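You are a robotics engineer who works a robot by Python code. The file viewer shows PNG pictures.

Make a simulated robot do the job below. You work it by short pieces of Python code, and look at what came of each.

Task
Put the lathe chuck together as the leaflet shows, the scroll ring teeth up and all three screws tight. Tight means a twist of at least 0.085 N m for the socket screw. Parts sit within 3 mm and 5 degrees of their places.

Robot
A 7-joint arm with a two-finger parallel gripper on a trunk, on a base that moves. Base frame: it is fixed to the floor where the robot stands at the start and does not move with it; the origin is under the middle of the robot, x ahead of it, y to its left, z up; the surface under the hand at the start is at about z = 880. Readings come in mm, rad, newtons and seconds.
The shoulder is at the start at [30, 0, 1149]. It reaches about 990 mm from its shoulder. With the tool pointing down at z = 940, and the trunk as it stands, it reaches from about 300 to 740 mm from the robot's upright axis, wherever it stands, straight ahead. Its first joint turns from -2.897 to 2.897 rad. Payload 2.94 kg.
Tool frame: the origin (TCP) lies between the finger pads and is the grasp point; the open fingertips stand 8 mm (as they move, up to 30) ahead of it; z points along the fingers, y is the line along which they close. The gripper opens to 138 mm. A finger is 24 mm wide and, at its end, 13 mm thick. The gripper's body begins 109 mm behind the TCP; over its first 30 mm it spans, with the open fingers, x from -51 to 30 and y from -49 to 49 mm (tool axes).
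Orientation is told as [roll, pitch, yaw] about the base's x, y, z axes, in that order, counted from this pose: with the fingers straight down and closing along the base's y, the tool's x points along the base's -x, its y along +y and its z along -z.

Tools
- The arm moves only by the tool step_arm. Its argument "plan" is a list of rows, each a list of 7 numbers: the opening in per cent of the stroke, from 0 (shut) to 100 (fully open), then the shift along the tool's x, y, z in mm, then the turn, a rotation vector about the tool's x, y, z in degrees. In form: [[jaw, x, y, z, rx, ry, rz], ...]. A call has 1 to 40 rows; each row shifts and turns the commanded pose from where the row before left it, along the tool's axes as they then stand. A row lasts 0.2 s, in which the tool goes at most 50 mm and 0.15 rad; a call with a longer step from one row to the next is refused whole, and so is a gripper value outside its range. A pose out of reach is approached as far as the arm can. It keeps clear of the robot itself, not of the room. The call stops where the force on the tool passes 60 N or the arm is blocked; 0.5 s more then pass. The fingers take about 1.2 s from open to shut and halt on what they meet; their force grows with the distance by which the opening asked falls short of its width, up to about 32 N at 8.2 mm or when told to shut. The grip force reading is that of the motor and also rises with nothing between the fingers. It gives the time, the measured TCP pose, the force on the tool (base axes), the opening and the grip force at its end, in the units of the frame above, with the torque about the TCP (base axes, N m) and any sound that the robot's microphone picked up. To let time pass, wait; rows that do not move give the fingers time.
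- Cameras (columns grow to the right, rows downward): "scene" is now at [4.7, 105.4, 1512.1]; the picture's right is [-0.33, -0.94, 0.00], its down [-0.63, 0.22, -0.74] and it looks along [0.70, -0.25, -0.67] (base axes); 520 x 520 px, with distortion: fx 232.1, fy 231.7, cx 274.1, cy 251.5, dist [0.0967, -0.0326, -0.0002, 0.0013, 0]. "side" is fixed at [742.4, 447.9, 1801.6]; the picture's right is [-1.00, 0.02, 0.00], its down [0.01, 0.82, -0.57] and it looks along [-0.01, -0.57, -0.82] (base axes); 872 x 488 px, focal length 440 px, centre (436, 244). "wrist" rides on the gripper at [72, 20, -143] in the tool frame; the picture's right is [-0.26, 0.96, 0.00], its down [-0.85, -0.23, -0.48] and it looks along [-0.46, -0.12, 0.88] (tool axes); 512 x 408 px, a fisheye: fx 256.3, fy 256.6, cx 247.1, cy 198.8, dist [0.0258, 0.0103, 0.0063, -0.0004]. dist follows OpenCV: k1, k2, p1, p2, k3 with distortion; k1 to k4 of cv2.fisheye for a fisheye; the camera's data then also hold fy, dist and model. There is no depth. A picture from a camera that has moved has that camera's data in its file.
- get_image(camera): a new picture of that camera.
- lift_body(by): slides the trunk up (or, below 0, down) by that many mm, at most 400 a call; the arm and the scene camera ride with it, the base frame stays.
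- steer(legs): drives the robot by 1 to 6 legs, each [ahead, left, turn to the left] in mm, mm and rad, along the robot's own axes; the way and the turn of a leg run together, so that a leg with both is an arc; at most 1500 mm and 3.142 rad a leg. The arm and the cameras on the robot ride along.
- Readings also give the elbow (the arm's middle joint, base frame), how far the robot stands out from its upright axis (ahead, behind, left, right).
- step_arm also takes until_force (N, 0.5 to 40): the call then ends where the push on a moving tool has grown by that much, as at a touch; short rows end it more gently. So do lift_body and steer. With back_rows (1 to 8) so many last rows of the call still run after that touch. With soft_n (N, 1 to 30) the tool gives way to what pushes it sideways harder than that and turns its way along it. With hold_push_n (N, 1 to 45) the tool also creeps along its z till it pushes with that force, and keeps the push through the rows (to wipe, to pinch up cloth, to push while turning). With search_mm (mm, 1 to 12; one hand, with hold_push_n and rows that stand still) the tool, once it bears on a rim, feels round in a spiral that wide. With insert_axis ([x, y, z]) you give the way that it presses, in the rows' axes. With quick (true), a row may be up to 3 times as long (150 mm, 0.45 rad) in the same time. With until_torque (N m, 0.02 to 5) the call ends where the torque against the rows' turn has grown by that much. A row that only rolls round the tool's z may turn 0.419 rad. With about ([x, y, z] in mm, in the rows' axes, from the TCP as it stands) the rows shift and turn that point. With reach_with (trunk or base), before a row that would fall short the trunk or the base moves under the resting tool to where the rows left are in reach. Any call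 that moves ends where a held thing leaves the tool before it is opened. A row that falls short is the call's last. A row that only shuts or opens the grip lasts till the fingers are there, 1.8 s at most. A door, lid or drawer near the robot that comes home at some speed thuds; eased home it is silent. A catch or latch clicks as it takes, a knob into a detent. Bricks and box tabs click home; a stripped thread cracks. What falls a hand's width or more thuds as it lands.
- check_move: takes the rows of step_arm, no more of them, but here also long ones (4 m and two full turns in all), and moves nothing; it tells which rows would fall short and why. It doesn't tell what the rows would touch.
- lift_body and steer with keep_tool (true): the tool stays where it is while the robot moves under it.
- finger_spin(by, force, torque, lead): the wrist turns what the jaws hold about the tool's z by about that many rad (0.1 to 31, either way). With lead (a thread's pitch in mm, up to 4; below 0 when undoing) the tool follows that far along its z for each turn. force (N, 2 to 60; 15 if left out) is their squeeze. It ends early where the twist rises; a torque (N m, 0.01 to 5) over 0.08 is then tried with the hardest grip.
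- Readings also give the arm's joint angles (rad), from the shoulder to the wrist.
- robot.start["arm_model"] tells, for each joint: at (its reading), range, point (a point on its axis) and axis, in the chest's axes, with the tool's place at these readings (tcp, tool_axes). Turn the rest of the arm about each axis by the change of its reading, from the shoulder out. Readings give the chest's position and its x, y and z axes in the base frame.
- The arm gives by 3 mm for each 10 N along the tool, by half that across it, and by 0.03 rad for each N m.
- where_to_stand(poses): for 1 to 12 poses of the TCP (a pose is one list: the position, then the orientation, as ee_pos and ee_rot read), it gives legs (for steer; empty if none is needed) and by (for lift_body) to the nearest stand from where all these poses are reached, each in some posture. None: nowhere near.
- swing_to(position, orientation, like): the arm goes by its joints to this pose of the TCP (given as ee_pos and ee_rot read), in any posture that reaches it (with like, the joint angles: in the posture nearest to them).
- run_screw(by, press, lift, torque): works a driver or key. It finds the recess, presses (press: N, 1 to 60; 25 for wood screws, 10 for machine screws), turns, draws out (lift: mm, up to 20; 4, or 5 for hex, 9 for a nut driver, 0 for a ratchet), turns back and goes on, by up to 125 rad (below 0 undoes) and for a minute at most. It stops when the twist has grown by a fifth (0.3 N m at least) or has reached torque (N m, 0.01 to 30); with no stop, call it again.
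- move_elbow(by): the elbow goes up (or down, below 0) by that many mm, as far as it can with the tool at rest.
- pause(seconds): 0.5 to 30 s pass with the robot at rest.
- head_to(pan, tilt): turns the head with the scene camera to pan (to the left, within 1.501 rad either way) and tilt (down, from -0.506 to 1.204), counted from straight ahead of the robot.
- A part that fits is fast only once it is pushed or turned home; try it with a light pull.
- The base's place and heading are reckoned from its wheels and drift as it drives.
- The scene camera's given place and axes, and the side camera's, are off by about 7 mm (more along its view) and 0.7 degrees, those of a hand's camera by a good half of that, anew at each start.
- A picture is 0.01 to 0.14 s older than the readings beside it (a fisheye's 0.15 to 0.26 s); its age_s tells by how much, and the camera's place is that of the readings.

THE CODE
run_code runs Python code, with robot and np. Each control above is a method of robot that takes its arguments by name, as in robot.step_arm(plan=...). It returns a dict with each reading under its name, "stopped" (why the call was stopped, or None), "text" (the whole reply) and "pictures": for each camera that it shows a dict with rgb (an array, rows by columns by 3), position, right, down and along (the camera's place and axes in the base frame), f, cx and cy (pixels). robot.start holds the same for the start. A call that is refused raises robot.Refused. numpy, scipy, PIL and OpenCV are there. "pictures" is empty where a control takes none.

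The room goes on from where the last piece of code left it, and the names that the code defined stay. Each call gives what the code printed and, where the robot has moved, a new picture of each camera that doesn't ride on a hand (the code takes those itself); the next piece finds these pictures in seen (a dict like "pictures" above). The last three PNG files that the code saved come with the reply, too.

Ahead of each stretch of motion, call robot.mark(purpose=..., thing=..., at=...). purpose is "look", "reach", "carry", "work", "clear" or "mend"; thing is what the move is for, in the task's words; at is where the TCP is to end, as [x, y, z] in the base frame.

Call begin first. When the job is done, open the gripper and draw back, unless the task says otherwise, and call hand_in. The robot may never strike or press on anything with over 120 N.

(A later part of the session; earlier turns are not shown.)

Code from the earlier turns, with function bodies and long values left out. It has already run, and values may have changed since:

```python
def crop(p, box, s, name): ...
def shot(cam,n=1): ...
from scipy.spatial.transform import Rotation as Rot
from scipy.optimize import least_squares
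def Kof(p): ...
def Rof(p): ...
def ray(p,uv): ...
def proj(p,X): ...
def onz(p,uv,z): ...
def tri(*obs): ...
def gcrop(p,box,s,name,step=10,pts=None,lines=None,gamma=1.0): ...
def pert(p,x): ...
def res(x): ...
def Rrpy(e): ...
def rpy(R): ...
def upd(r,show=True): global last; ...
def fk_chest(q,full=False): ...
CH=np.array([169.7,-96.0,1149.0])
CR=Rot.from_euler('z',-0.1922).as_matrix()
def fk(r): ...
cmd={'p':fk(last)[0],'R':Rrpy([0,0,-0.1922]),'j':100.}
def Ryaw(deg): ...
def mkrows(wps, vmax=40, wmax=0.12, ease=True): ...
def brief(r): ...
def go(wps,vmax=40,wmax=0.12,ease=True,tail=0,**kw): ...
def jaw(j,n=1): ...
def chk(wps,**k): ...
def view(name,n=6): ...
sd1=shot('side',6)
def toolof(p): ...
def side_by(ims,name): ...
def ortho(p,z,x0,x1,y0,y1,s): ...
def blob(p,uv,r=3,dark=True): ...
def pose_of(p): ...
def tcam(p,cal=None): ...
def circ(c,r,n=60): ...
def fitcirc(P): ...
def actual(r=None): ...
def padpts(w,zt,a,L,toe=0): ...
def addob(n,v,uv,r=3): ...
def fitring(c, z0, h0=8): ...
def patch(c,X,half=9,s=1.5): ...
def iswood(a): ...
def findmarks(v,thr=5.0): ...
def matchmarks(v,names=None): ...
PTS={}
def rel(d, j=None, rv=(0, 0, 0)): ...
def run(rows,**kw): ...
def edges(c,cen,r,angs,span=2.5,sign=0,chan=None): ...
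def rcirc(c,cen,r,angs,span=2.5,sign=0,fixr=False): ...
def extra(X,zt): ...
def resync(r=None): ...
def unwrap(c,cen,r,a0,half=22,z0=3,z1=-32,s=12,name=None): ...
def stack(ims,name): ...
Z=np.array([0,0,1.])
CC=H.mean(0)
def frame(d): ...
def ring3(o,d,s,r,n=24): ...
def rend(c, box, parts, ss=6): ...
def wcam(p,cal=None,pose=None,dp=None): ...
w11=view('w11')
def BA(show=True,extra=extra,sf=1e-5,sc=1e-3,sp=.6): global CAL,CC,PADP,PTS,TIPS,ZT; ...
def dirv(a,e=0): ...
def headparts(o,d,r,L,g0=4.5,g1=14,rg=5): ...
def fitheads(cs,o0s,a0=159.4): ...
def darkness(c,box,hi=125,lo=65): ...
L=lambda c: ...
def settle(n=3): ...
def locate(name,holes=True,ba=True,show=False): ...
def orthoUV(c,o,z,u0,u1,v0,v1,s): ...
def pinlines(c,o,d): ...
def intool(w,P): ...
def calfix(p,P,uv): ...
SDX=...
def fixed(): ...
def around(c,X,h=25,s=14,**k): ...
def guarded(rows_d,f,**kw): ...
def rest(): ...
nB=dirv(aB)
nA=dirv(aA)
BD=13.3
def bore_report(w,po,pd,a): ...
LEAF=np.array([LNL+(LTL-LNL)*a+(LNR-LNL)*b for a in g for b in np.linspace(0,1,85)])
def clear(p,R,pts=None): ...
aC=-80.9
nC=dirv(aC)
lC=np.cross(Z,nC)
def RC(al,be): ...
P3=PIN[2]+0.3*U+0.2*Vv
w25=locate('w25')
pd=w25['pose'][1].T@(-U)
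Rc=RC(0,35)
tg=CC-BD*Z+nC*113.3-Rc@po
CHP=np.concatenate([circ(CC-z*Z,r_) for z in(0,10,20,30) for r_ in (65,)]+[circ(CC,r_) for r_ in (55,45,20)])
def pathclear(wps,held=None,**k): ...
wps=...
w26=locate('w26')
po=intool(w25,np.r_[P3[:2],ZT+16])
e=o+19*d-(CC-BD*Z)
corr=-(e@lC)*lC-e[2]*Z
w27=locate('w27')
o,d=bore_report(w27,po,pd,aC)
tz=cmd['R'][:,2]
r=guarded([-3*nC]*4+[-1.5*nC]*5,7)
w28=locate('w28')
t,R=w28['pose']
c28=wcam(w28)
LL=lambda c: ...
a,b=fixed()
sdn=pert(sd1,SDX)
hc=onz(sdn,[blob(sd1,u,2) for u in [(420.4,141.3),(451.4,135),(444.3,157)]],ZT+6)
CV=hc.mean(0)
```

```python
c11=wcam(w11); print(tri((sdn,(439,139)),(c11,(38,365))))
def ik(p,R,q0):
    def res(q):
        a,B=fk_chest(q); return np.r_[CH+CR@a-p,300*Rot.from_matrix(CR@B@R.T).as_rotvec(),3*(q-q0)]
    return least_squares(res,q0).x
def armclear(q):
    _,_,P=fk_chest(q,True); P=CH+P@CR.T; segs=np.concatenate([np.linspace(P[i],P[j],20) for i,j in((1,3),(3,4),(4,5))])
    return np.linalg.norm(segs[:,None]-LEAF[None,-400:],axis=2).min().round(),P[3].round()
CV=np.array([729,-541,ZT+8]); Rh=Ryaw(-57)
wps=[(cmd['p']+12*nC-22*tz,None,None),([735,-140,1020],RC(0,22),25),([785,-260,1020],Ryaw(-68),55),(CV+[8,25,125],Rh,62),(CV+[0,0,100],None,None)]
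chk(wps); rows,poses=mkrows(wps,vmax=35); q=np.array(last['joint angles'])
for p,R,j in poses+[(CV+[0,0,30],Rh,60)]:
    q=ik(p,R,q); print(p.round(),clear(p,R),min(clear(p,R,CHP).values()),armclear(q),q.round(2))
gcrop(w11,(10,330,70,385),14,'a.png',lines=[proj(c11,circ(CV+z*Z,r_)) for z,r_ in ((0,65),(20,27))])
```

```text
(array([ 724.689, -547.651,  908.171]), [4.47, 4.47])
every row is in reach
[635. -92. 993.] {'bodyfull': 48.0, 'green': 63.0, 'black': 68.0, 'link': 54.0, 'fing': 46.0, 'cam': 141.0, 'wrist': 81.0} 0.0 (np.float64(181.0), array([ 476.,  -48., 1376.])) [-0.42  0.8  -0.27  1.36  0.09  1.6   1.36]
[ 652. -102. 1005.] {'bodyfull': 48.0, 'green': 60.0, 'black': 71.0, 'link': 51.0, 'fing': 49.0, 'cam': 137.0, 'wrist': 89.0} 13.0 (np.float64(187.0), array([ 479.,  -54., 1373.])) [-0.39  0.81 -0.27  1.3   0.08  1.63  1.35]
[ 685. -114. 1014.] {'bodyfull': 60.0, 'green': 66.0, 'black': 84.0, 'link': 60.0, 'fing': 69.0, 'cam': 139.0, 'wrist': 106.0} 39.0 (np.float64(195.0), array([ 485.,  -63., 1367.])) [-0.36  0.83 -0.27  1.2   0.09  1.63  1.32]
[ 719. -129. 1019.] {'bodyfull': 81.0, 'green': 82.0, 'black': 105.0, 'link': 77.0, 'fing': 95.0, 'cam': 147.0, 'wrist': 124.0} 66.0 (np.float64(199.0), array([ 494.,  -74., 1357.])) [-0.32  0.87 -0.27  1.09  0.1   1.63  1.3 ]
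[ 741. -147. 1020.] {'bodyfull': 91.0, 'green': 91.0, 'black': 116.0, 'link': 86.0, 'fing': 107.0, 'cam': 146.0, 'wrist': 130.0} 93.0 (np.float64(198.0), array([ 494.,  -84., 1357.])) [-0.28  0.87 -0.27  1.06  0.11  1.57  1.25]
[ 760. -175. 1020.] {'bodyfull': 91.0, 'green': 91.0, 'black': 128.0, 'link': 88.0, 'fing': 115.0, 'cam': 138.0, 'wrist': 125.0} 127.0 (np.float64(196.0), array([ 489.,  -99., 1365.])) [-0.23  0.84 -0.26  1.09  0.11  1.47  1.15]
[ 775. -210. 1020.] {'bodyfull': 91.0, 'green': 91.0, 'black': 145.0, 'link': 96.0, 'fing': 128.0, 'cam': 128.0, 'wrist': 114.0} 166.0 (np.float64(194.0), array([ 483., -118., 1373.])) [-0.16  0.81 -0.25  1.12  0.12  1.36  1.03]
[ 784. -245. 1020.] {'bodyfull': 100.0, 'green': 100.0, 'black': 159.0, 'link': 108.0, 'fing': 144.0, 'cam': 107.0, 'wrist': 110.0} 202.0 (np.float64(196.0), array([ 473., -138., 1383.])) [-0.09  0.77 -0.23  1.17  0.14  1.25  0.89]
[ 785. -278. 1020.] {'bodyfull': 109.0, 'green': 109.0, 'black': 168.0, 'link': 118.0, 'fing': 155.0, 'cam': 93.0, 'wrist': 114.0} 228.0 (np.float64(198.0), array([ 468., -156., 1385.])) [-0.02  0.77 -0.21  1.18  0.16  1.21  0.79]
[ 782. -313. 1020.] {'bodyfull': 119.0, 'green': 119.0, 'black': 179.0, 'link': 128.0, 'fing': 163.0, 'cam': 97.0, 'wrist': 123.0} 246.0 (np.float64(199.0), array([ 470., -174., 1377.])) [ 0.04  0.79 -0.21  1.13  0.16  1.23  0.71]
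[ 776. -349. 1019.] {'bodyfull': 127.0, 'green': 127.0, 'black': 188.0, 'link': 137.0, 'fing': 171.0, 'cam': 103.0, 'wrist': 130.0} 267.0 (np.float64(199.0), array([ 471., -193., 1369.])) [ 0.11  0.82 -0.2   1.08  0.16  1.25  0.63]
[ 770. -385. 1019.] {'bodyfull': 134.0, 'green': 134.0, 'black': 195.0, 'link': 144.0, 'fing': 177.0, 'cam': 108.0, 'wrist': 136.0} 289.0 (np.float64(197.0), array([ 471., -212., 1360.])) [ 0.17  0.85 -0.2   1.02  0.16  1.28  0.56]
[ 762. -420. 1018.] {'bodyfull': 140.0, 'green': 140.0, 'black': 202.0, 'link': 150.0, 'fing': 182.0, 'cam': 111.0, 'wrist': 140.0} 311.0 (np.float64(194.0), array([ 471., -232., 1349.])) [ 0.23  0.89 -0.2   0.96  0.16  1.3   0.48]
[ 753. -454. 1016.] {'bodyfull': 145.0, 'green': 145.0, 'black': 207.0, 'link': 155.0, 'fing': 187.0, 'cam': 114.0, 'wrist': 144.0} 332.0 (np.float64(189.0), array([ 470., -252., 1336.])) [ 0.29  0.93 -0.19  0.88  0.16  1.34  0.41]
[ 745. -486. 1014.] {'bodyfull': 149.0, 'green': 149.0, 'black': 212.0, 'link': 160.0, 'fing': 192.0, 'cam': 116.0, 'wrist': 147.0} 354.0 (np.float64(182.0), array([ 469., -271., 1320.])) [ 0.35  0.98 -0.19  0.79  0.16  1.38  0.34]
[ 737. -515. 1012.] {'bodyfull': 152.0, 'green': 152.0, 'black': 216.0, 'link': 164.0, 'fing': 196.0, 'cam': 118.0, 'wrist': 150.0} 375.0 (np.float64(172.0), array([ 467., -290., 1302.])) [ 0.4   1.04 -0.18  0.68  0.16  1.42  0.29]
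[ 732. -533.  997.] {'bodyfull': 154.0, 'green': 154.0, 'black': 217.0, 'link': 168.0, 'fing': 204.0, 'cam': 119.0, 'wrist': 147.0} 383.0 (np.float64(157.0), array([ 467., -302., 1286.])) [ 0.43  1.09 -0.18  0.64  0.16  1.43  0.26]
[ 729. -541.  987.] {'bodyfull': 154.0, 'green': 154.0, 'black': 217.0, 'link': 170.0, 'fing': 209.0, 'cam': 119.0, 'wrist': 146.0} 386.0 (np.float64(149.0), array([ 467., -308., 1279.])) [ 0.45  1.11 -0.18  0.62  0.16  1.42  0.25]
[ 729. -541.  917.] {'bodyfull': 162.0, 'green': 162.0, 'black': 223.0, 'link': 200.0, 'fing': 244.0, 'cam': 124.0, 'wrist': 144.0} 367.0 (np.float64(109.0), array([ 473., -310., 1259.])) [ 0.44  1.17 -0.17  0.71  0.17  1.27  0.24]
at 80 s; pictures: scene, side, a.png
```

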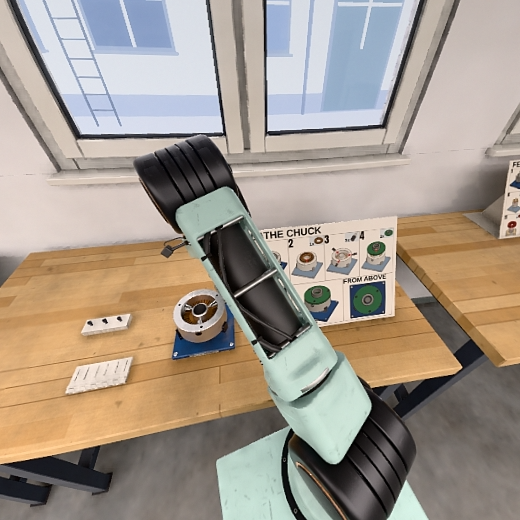

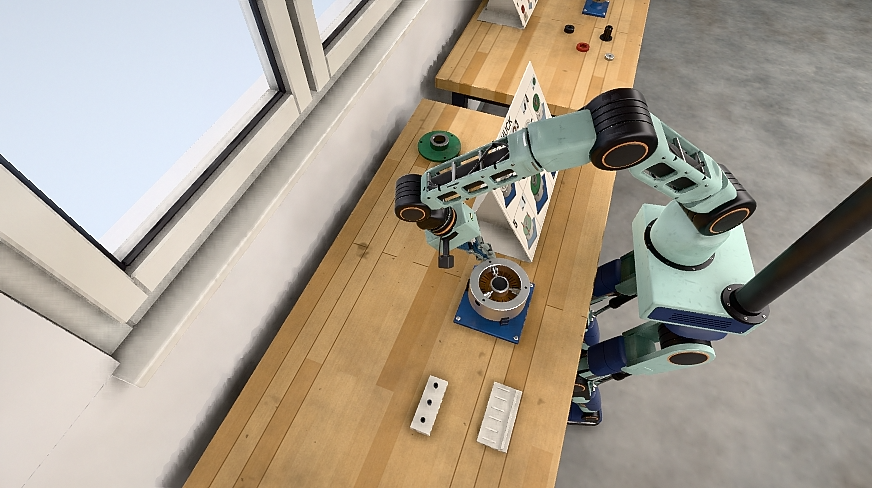

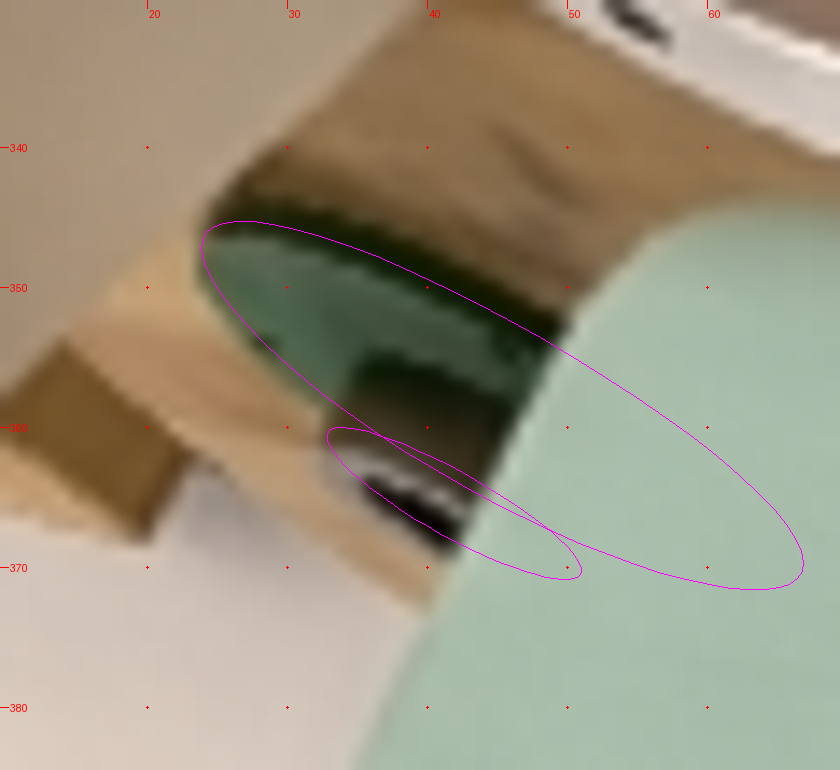

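```python
CV=np.array([729,-540,ZT+10])
wps=[(cmd['p']+12*nC-5*tz,None,None),([675,-112,1008],RC(0,33),None),([735,-142,1020],RC(0,22),25),([785,-260,1020],Ryaw(-68),55),(CV+[8,25,120],Rh,62),(CV+[0,0,90],None,None)]
robot.mark(purpose='reach',thing='cover',at=[729,-540,921])
go(wps,vmax=30,tail=3)
w29=view('w29'); print(pose_of(w29)[0],last['elbow'],armclear(last['joint angles'])); c29=wcam(w29)
gcrop(w29,(0,0,512,408),2.5,'a.png',step=50)
gcrop(w29,(150,70,340,240),6.5,'b.png',gamma=.7)
```

```text
t 84.7 stop: None | cmd [ 729.  -540.   979.1] [  0.   0. -57.] | ee [729.9, -541.8, 979.1] [  0.1   0.1 -57. ] | fk [ 729.2 -541.5  977.9] [  0.1   0.2 -57. ]
   F [0.1, 0.2, -0.1] T [-0.01, 0.0, 0.0] w 85.6 g 0.1 q [0.449, 1.121, -0.173, 0.623, 0.161, 1.408, 0.251] trunk [-369.0, 85.0] chest [170.4, -96.8, 1149.8]
    {'mean force': [-0.25, 0.26, -0.2], "joints allow a turn about the tool's z of": [2.793, -3.491]}
[ 729.994 -541.207  979.007] [467.0, -313.7, 1274.5] (np.float64(143.0), array([ 467., -309., 1275.]))
at 85 s; pictures: scene, side, a.png, b.png
```

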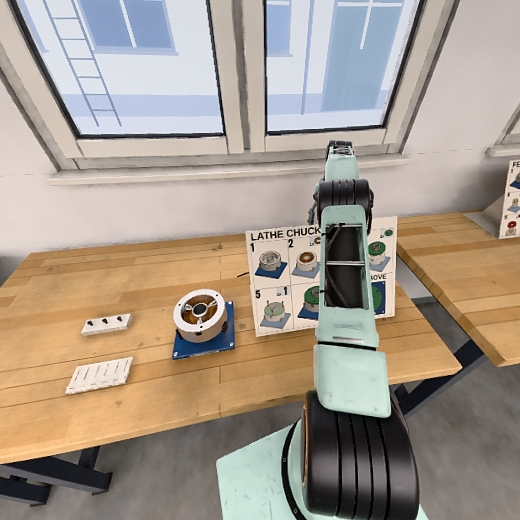

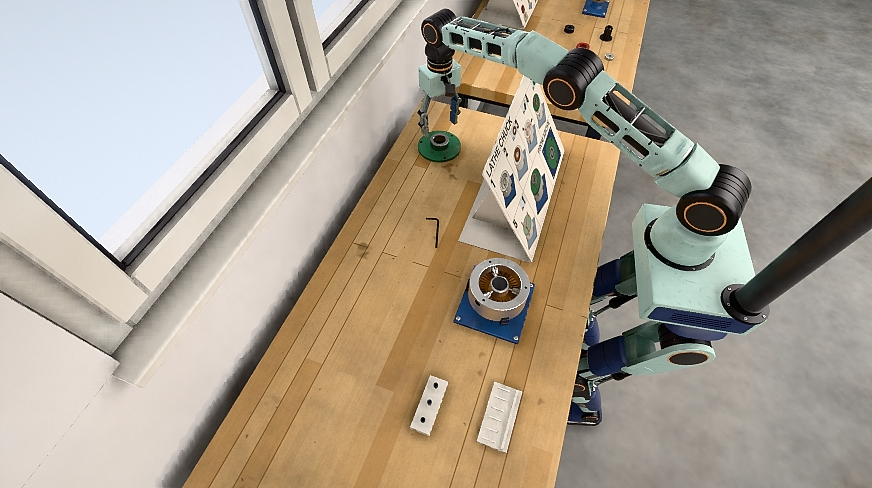

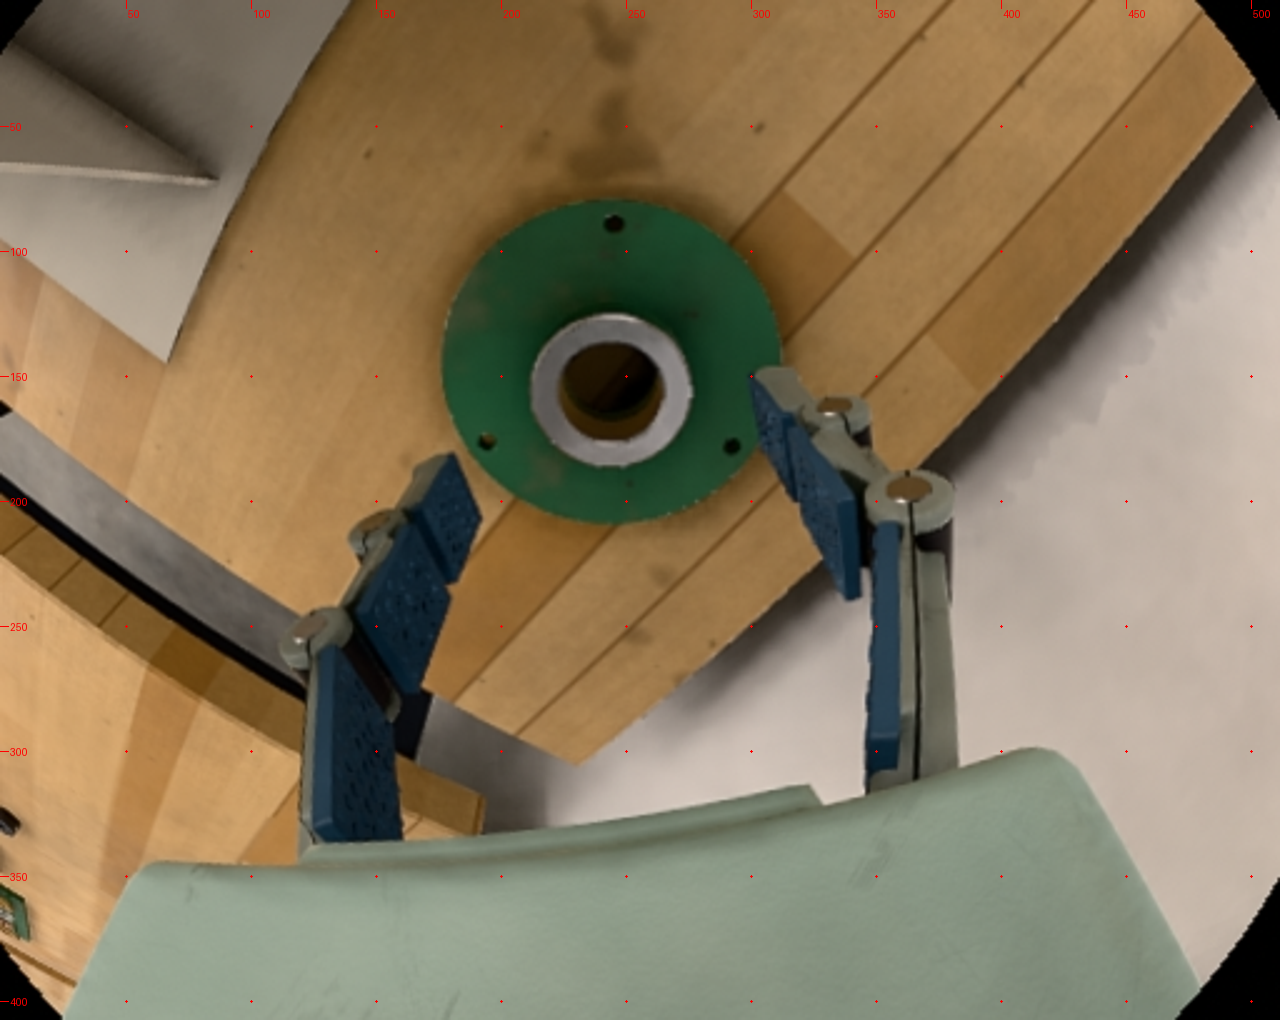

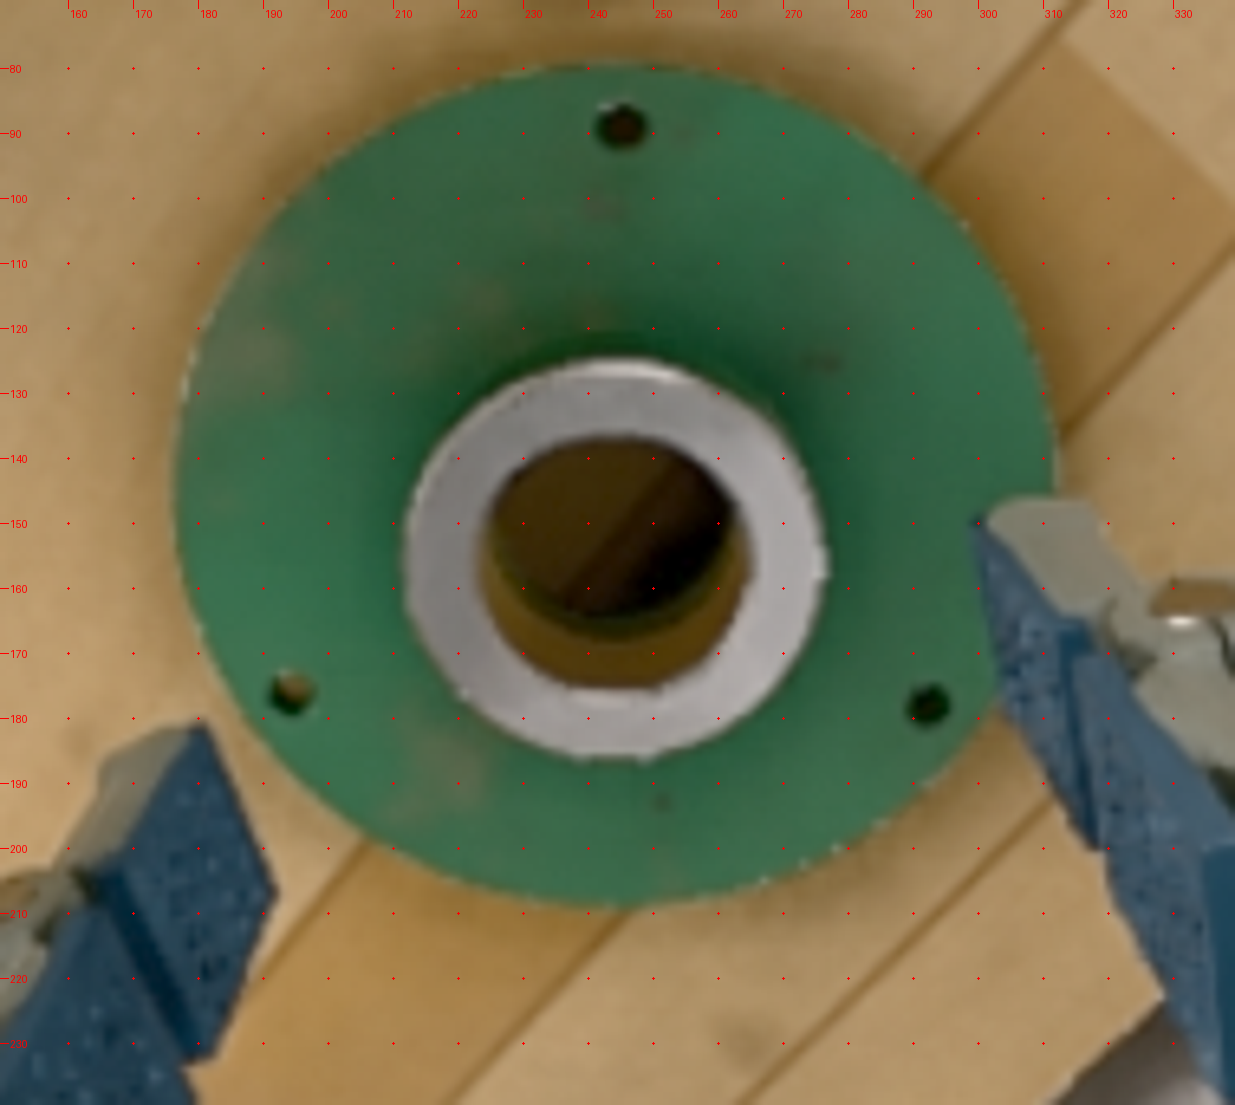

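```python
uvh=np.array([(245.2,88.9),(194.4,176.1),(292.3,177.9)])
for z in (885,887,889,891):
    hc=onz(c29,uvh,z); m=hc.mean(0); print(z,m,np.linalg.norm(hc-m,axis=1),np.degrees(np.arctan2(*(hc-m)[:,[1,0]].T)),rcirc(c29,m,65,np.r_[40:340:3]))
for z in (905,908,911,914): print(rcirc(c29,[*m[:2],z],28,np.r_[0:360:5],span=4,sign=-1),rcirc(c29,[*m[:2],z],18,np.r_[0:360:5],span=4,sign=1))
```

```text
885 [ 730.462 -540.254  885.   ] [57.555 57.475 57.498] [ 106.076 -133.905  -13.984] (array([ 730.805, -540.521,  885.   ]), 66.41, 0.24, 100)
887 [ 730.283 -539.646  887.   ] [57.068 56.988 57.012] [ 106.076 -133.905  -13.984] (array([ 730.585, -539.87 ,  887.   ]), 65.82, 0.26, 100)
889 [ 730.104 -539.039  889.   ] [56.581 56.502 56.525] [ 106.076 -133.905  -13.984] (array([ 730.372, -539.256,  889.   ]), 65.24, 0.23, 100)
891 [ 729.925 -538.431  891.   ] [56.093 56.015 56.038] [ 106.076 -133.905  -13.984] (array([ 730.188, -538.647,  891.   ]), 64.67, 0.23, 100)
(array([ 730.565, -540.774,  905.   ]), 28.66, 0.13, 72) (array([ 730.653, -540.592,  905.   ]), 18.94, 0.17, 72)
(array([ 730.27 , -539.774,  908.   ]), 28.26, 0.13, 72) (array([ 730.346, -539.592,  908.   ]), 18.67, 0.16, 72)
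(array([ 729.976, -538.769,  911.   ]), 27.86, 0.13, 72) (array([ 730.054, -538.592,  911.   ]), 18.41, 0.16, 72)
(array([ 729.683, -537.766,  914.   ]), 27.46, 0.13, 72) (array([ 729.76 , -537.593,  914.   ]), 18.15, 0.15, 72)
at 85 s; pictures: none, as the robot has not moved
```

```python
d=np.array([730,-538.6,923.2])-pose_of(w29)[0]; d[1]-=0.7; print(d)
go([(cmd['p']+d*[1,1,.55],None,56),(cmd['p']+d,None,50)],vmax=18,tail=3)
w30=view('w30'); c30=wcam(w30); print(pose_of(w30)[0],last['elbow'],armclear(last['joint angles']))
cb=rcirc(c30,[730,-538.6,911.5],18.4,np.r_[0:360:5],span=3,sign=1); print(cb)
d=cb[0]-pose_of(w30)[0]; d[2]=0; print(d)
if np.linalg.norm(d)<4:
    r=run([rel(d,46),rel([0,0,0],30)]+settle(3))
    w31=view('w31'); gcrop(w31,(130,70,360,270),5.5,'b.png',gamma=.6)
```

```text
[  0.006   1.907 -55.807]
t 86.6 stop: None | cmd [ 729.  -538.1  923.3] [  0.   0. -57.] | ee [730.8, -540.3, 921.6] [  0.1   0.2 -57. ] | fk [ 728.9 -539.7  921.3] [  0.    0.2 -57.1]
   F [0.3, 0.2, -0.2] T [0.05, 0.02, -0.01] w 69.1 g 0.1 q [0.442, 1.161, -0.168, 0.707, 0.162, 1.286, 0.248] trunk [-369.0, 85.0] chest [170.4, -96.8, 1149.8]
    {'mean force': [-0.19, -0.02, 0.03], "joints allow a turn about the tool's z of": [2.967, -3.491]}
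[ 730.311 -539.492  921.222] [475.8, -310.0, 1260.6] (np.float64(113.0), array([ 473., -310., 1261.]))
(array([ 730.625, -538.955,  911.5  ]), 18.28, 0.19, 72)
[0.314 0.538 0.   ]
t 88.4 stop: None | cmd [ 729.3 -537.6  923.3] [  0.   0. -57.] | ee [730.7, -540.4, 921.6] [  0.1   0.2 -57. ] | fk [ 728.9 -539.7  921.3] [  0.    0.2 -57.1]
   F [-0.1, 0.3, 0.9] T [-0.23, 0.27, -0.11] w 55.5 g 31.7 q [0.442, 1.161, -0.168, 0.707, 0.162, 1.286, 0.248] trunk [-369.0, 85.0] chest [170.4, -96.8, 1149.8]
    {'mean force': [0.16, -0.13, 0.17], "joints allow a turn about the tool's z of": [2.967, -3.491]}
at 88 s; pictures: scene, side, b.png
```

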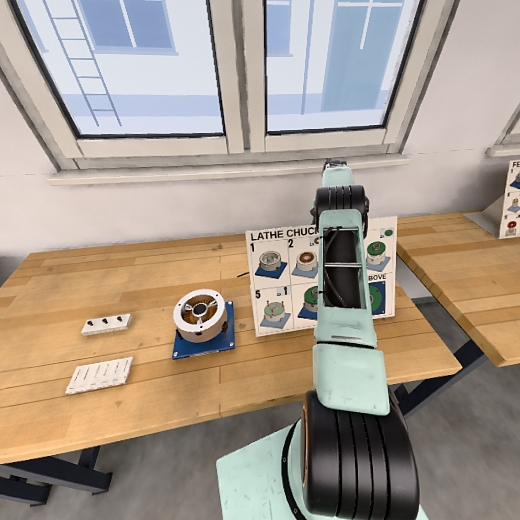

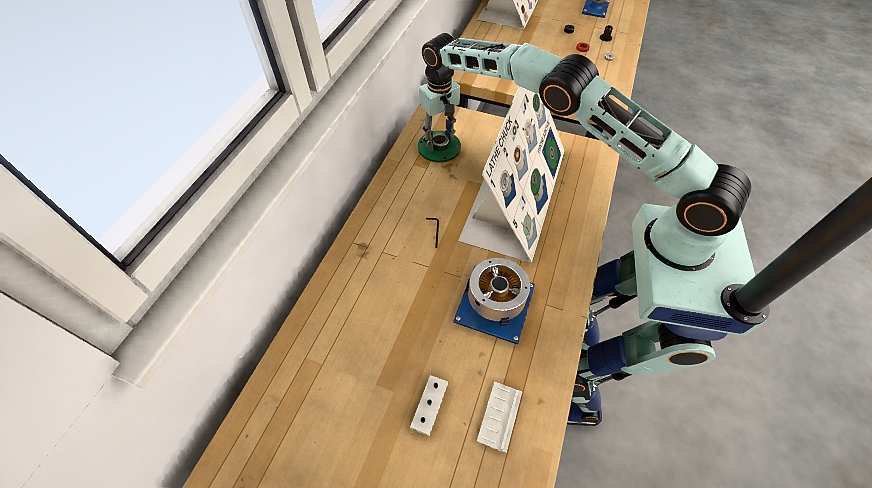

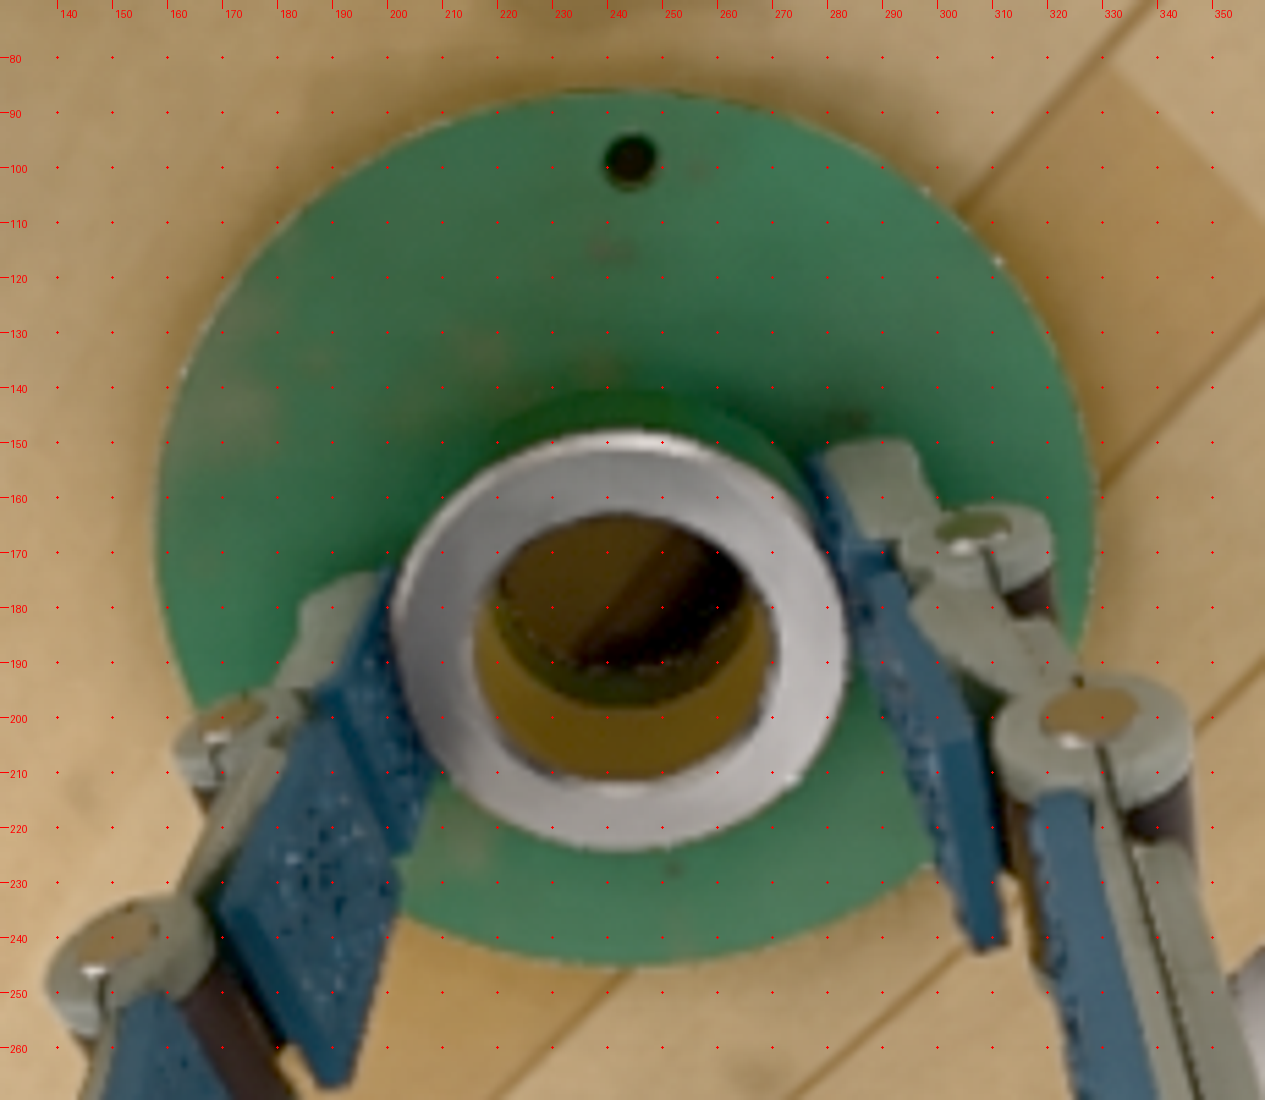

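```python
def cover_in_tool(w,z=30.2):
    t=tcam(w); c,r_,e,n=rcirc(t,[0,0,z+.3],64.7,np.r_[-65:90:3,155:225:3]); b=rcirc(t,[0,0,z-20.5],18.3,np.r_[0:360:5],sign=1)
    h0=onz(t,(244.2,99),z); h=rcirc(t,h0,3.2,np.r_[0:360:10],span=1.3); print('rim',c,r_,e,'boss',b,'hole',h,'rad',np.linalg.norm(h[0][:2]-c[:2]).round(2),'ang',np.degrees(np.arctan2(*(h[0]-c)[[1,0]])).round(2)); return c,h[0]
cc,ch=cover_in_tool(w31)
wps=[(cmd['p']+[0,0,25],None,None),([752,-480,995],Ryaw(-52),None),([800,-300,1035],Ryaw(-35),None),([790,-130,1052],Ryaw(-15),None),([700,-35,1054],Ryaw(0),None),([615,-16,1048],Ryaw(4.4),None),([605,-15.2,1030],None,None)]
chk(wps); rows,poses=mkrows(wps,vmax=30); held=np.r_[circ([0,0,33],65),circ([0,0,42.3],45)]
cl=np.array([[min(clear(p,R).values())]+[np.linalg.norm((p+held@R.T)[:,None]-Q[None],axis=2).min() for Q in (LEAF,CHP)] for p,R,j in poses]); print(cl.round().T)
if cl[:,:2].min()>35:
    robot.mark(purpose='carry',thing='cover',at=[605,-15.2,1015.5])
    go(wps,vmax=30,tail=3)
    w32=locate('w32',holes=False); cc,ch=cover_in_tool(w32); gcrop(w32,(130,60,360,270),5.5,'b.png',gamma=.7)
    a,b=fixed(); side_by([around(a,CC,40,9),around(b,CC,40,9)],'c.png')
```

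```text
rim [-0.058  0.417 30.5  ] 64.53 0.19 boss (array([0.442, 0.484, 9.7  ]), 18.3, 0.2, 72) hole (array([53.564, 16.46 , 30.2  ]), 3.53, 0.17, 36) rad 55.97 ang 16.66
every row is in reach
[[120. 118. 117. 115. 112. 110. 108. 105. 101.  95.  87.  77.  67.  63.
   69.  80.  92. 102.  98.  96.  99. 100.  98.  98.  98.  96.]
 [242. 233. 223. 215. 210. 205. 201. 197. 192. 185. 176. 165. 153. 142.
  135. 132. 132. 128. 121. 113. 105.  96.  86.  79.  77.  75.]
 [409. 407. 391. 367. 346. 325. 303. 282. 260. 238. 216. 193. 170. 148.
  127. 110.  95.  76.  55.  42.  33.  33.  32.  29.  20.   9.]]
t 94.3 stop: None | cmd [ 605.   -15.2 1030. ] [0.  0.  4.4] | ee [607.7, -17.5, 1030.1] [0.3 0.1 4. ] | fk [ 606.   -16.  1028.9] [ 0.2 -0.   4.1]
   F [-0.4, -0.2, -11.9] T [-0.02, 0.0, -0.03] w 55.5 g 31.9 q [-0.3, 0.241, 0.11, 1.995, -0.028, 0.906, 0.161] trunk [-369.0, 85.0] chest [171.6, -96.3, 1148.2]
    {'mean force': [-0.13, -0.15, -11.37], "joints allow a turn about the tool's z of": [2.967, -3.316]}
cost 352.5 cal [0.685 2.555 1.024] [-0.197 -0.39   0.368] sd [0.167 0.142 0.461] [0.021 0.022 0.051] zt 879.04 0.48 pad [11.794 32.578  0.545  1.689] tips [ 7.703 19.925 22.365 29.21 ] CC [605.013 -15.228 979.264] 56.02 [167.493  47.541 -72.53 ]
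w32 marks 68 read [ 606.99  -16.6  1030.16] fit [ 607.11  -16.28 1029.28] [0.25 0.01 4.08]
rim [ 1.021  0.74  30.5  ] 65.49 0.44 boss (array([0.533, 0.534, 9.7  ]), 18.26, 0.19, 72) hole (array([53.602, 16.773, 30.2  ]), 3.71, 0.1, 36) rad 54.97 ang 16.96
at 94 s; pictures: scene, side, b.png, c.png
```

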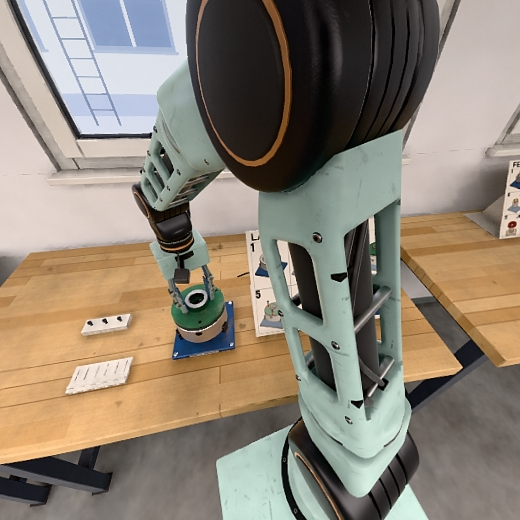

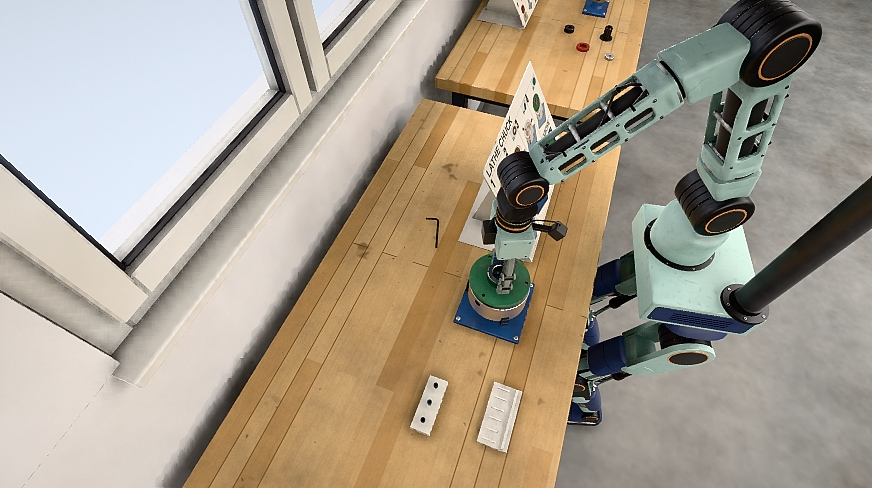

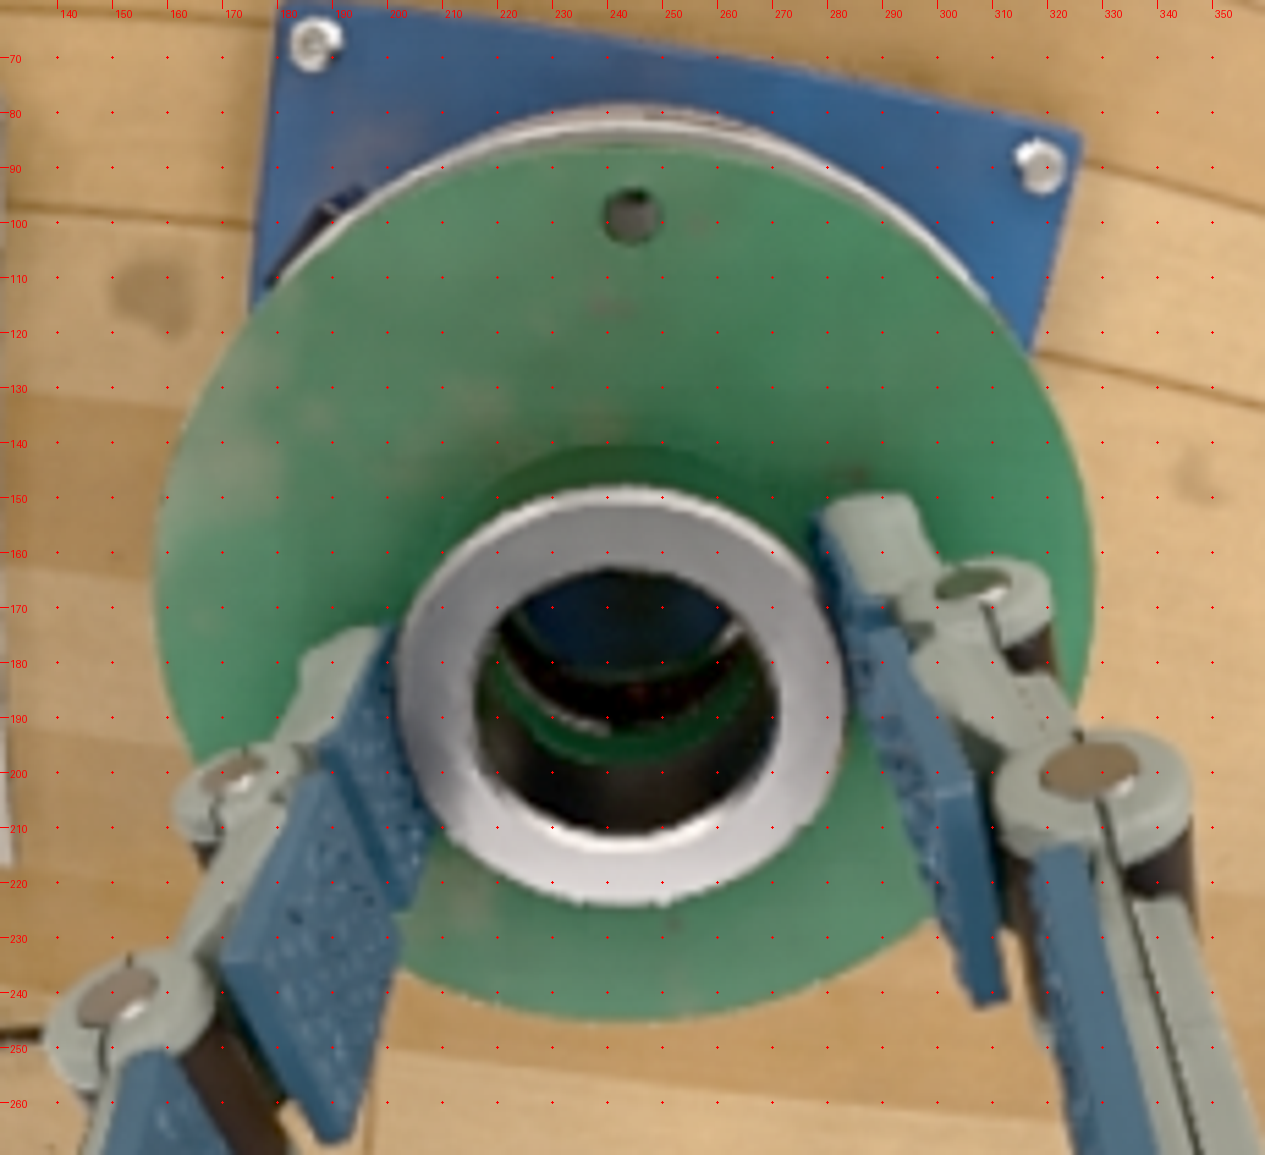

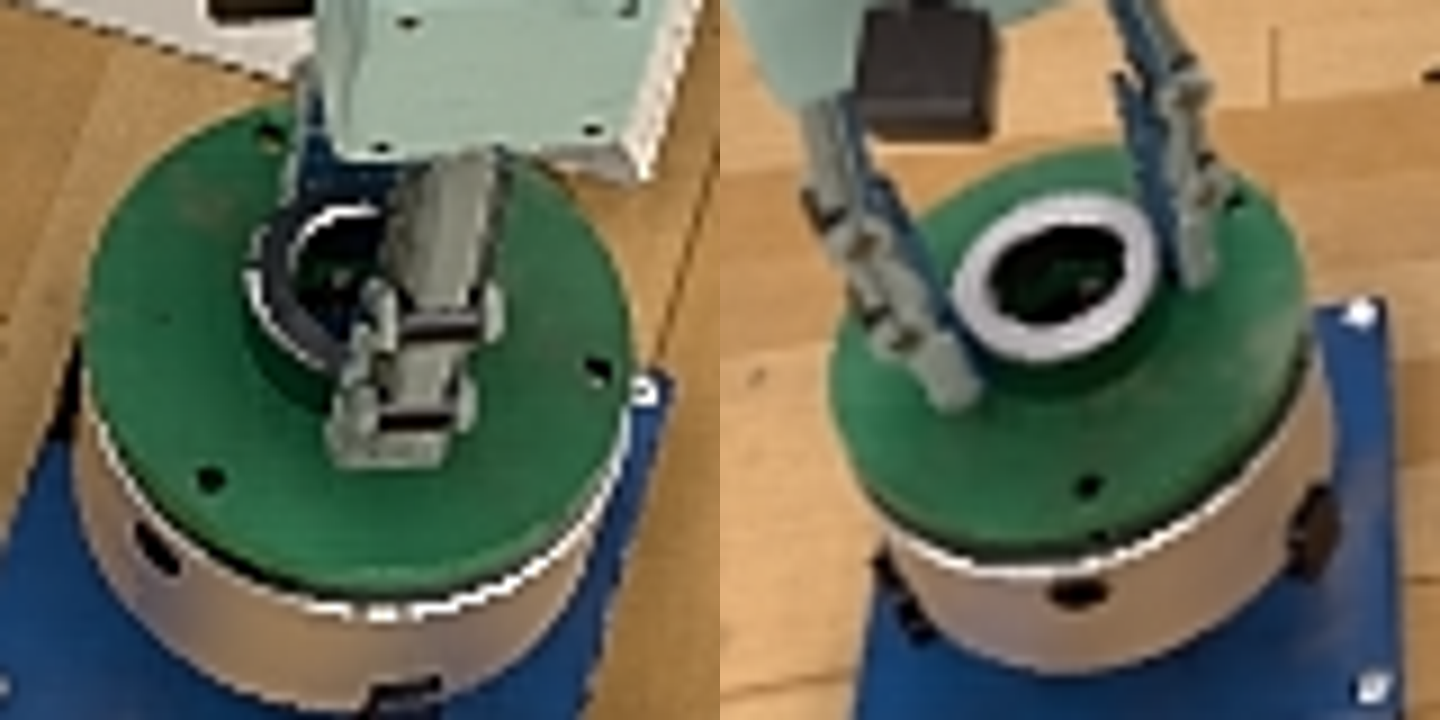

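```python
cc=np.array([0.05,0.5,36]); ch=np.array([53.6,16.7,36])
def cover_rep(w):
    t,R=w['pose']; a=t+R@cc; b=t+R@ch; print('centre off',(a-CC).round(2),'hole off',(b-PTS['hA']).round(2),'ang',np.degrees(np.arctan2(*(b-a)[[1,0]])).round(2)); return a-CC,167.5-np.degrees(np.arctan2(*(b-a)[[1,0]]))
e,da=cover_rep(w32)
r=run([rel([-e[0]*.6,-e[1]*.6,-2],rv=(0,0,-da)),rel([-e[0]*.4,-e[1]*.4,-2]),rel([0,0,-1])]+settle(3))
w33=locate('w33',holes=False); e,da=cover_rep(w33); gcrop(w33,(200,70,290,130),13,'b.png',gamma=.6,lines=[proj(wcam(w33),circ(PTS['hA'],2.9,20)),proj(wcam(w33),circ(CC-Z,65))])
```

```text
centre off [ 1.99 -0.41 14.02] hole off [ 2.08 -0.18 14.11] ang 167.25
t 95.6 stop: None | cmd [ 603.   -14.8 1025. ] [0.  0.  4.6] | ee [606.1, -16.8, 1024.1] [0.4 0.1 4.5] | fk [ 604.6  -15.2 1024.7] [ 0.3 -0.1  4.6]
   F [-0.8, -0.4, -9.8] T [0.0, -0.03, -0.02] w 55.5 g 31.6 q [-0.3, 0.244, 0.112, 2.005, -0.028, 0.892, 0.154] trunk [-369.0, 85.0] chest [171.6, -96.3, 1148.2]
    {'mean force': [-0.21, -0.1, -10.93], "joints allow a turn about the tool's z of": [2.967, -4.014]}
cost 365.2 cal [0.696 2.565 1.006] [-0.194 -0.391  0.365] sd [0.166 0.142 0.46 ] [0.02  0.021 0.05 ] zt 879.05 0.47 pad [11.795 32.581  0.555  1.692] tips [ 7.699 19.922 22.362 29.206] CC [605.033 -15.233 979.283] 56.02 [167.498  47.545 -72.526]
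w33 marks 74 read [ 605.75  -16.39 1023.98] fit [ 605.37  -16.17 1024.2 ] [0.26 0.06 4.58]
centre off [ 0.2  -0.28  8.92] hole off [ 0.18 -0.52  9.06] ang 167.74
at 96 s; pictures: scene, side, b.png
```

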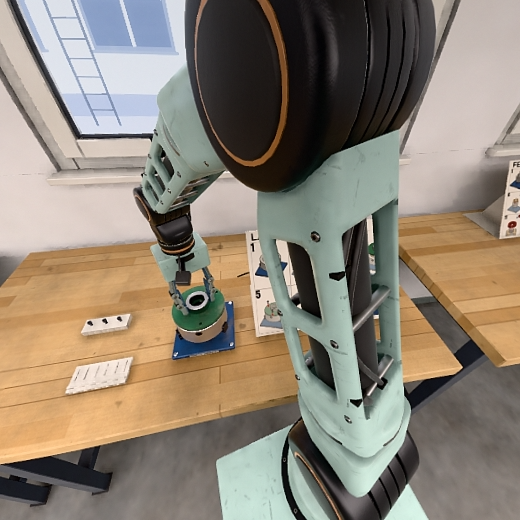

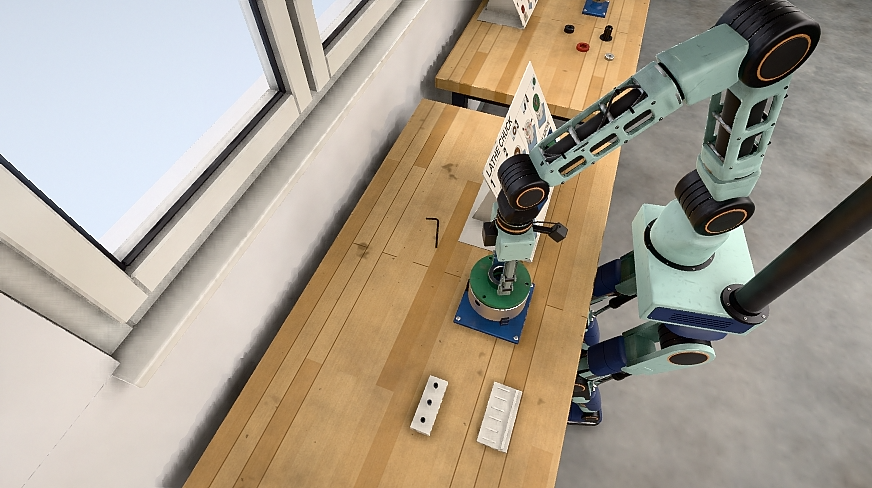

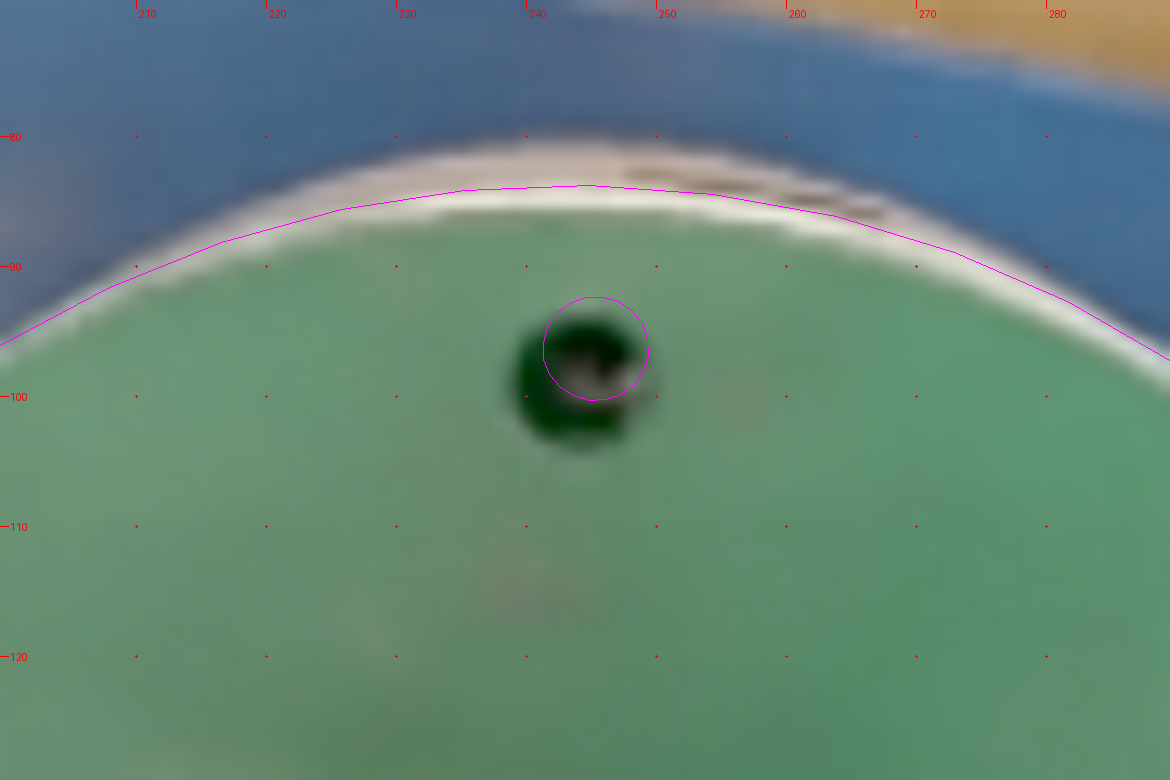

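```python
p0=cmd['p'].copy(); a0=w33['pose'][0]
rows=[rel([-0.1,0.3,-2],rv=(0,0,0.2))]+[rel([0,0,-1.5]) for _ in range(9)]
r=upd(robot.step_arm(plan=rows,until_force=9),False); brief(r); rest()
w34=locate('w34',holes=False); e,da=cover_rep(w34)
if r['stopped']: cmd['p'][2]=p0[2]+w34['pose'][0][2]-a0[2]
gcrop(w34,(200,70,290,130),13,'b.png',gamma=.6,lines=[proj(wcam(w34),circ(PTS['hA'],2.9,20)),proj(wcam(w34),circ(CC-Z,65))])
a,b=fixed(); side_by([around(a,CC,40,9),around(b,CC,40,9)],'c.png')
```

```text
t 97.6 stop: stopped in row 7: the force on the tool changed by as much as was asked; the commanded pose now lies on the row's line, as far along as the tool got | cmd [ 602.9  -14.5 1009.5] [0.  0.  4.4] | ee [605.4, -15.5, 1019.1] [0.1 0.1 4.4] | fk [ 602.4  -14.8 1019.4] [0.1 0.2 4.5]
   F [-0.4, -0.6, -10.4] T [0.0, -0.02, -0.05] w 55.5 g 32.0 q [-0.304, 0.253, 0.112, 2.014, -0.033, 0.88, 0.162] trunk [-369.0, 84.0] chest [171.5, -96.3, 1148.1]
    {"joints allow a turn about the tool's z of": [2.967, -4.014], 'stopped in row 7': "the force on the tool changed by as much as was asked; the commanded pose now lies on the row's line, as far along as the tool got"}
mean F [1.06, 0.49, -9.78] T [0.07, -0.03, 0.04] w 55.5
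cost 382.3 cal [0.7   2.573 1.01 ] [-0.192 -0.393  0.368] sd [0.166 0.141 0.458] [0.02  0.021 0.05 ] zt 879.05 0.47 pad [11.795 32.579  0.554  1.692] tips [ 7.698 19.919 22.359 29.202] CC [605.036 -15.224 979.29 ] 56.01 [167.499  47.547 -72.525]
w34 marks 78 read [ 604.57  -15.87 1018.74] fit [ 604.52  -15.96 1018.86] [ 0.1  -0.07  4.52]
centre off [-0.57 -0.18  3.57] hole off [-0.58 -0.37  3.55] ang 167.69
at 98 s; pictures: scene, side, b.png, c.png
```

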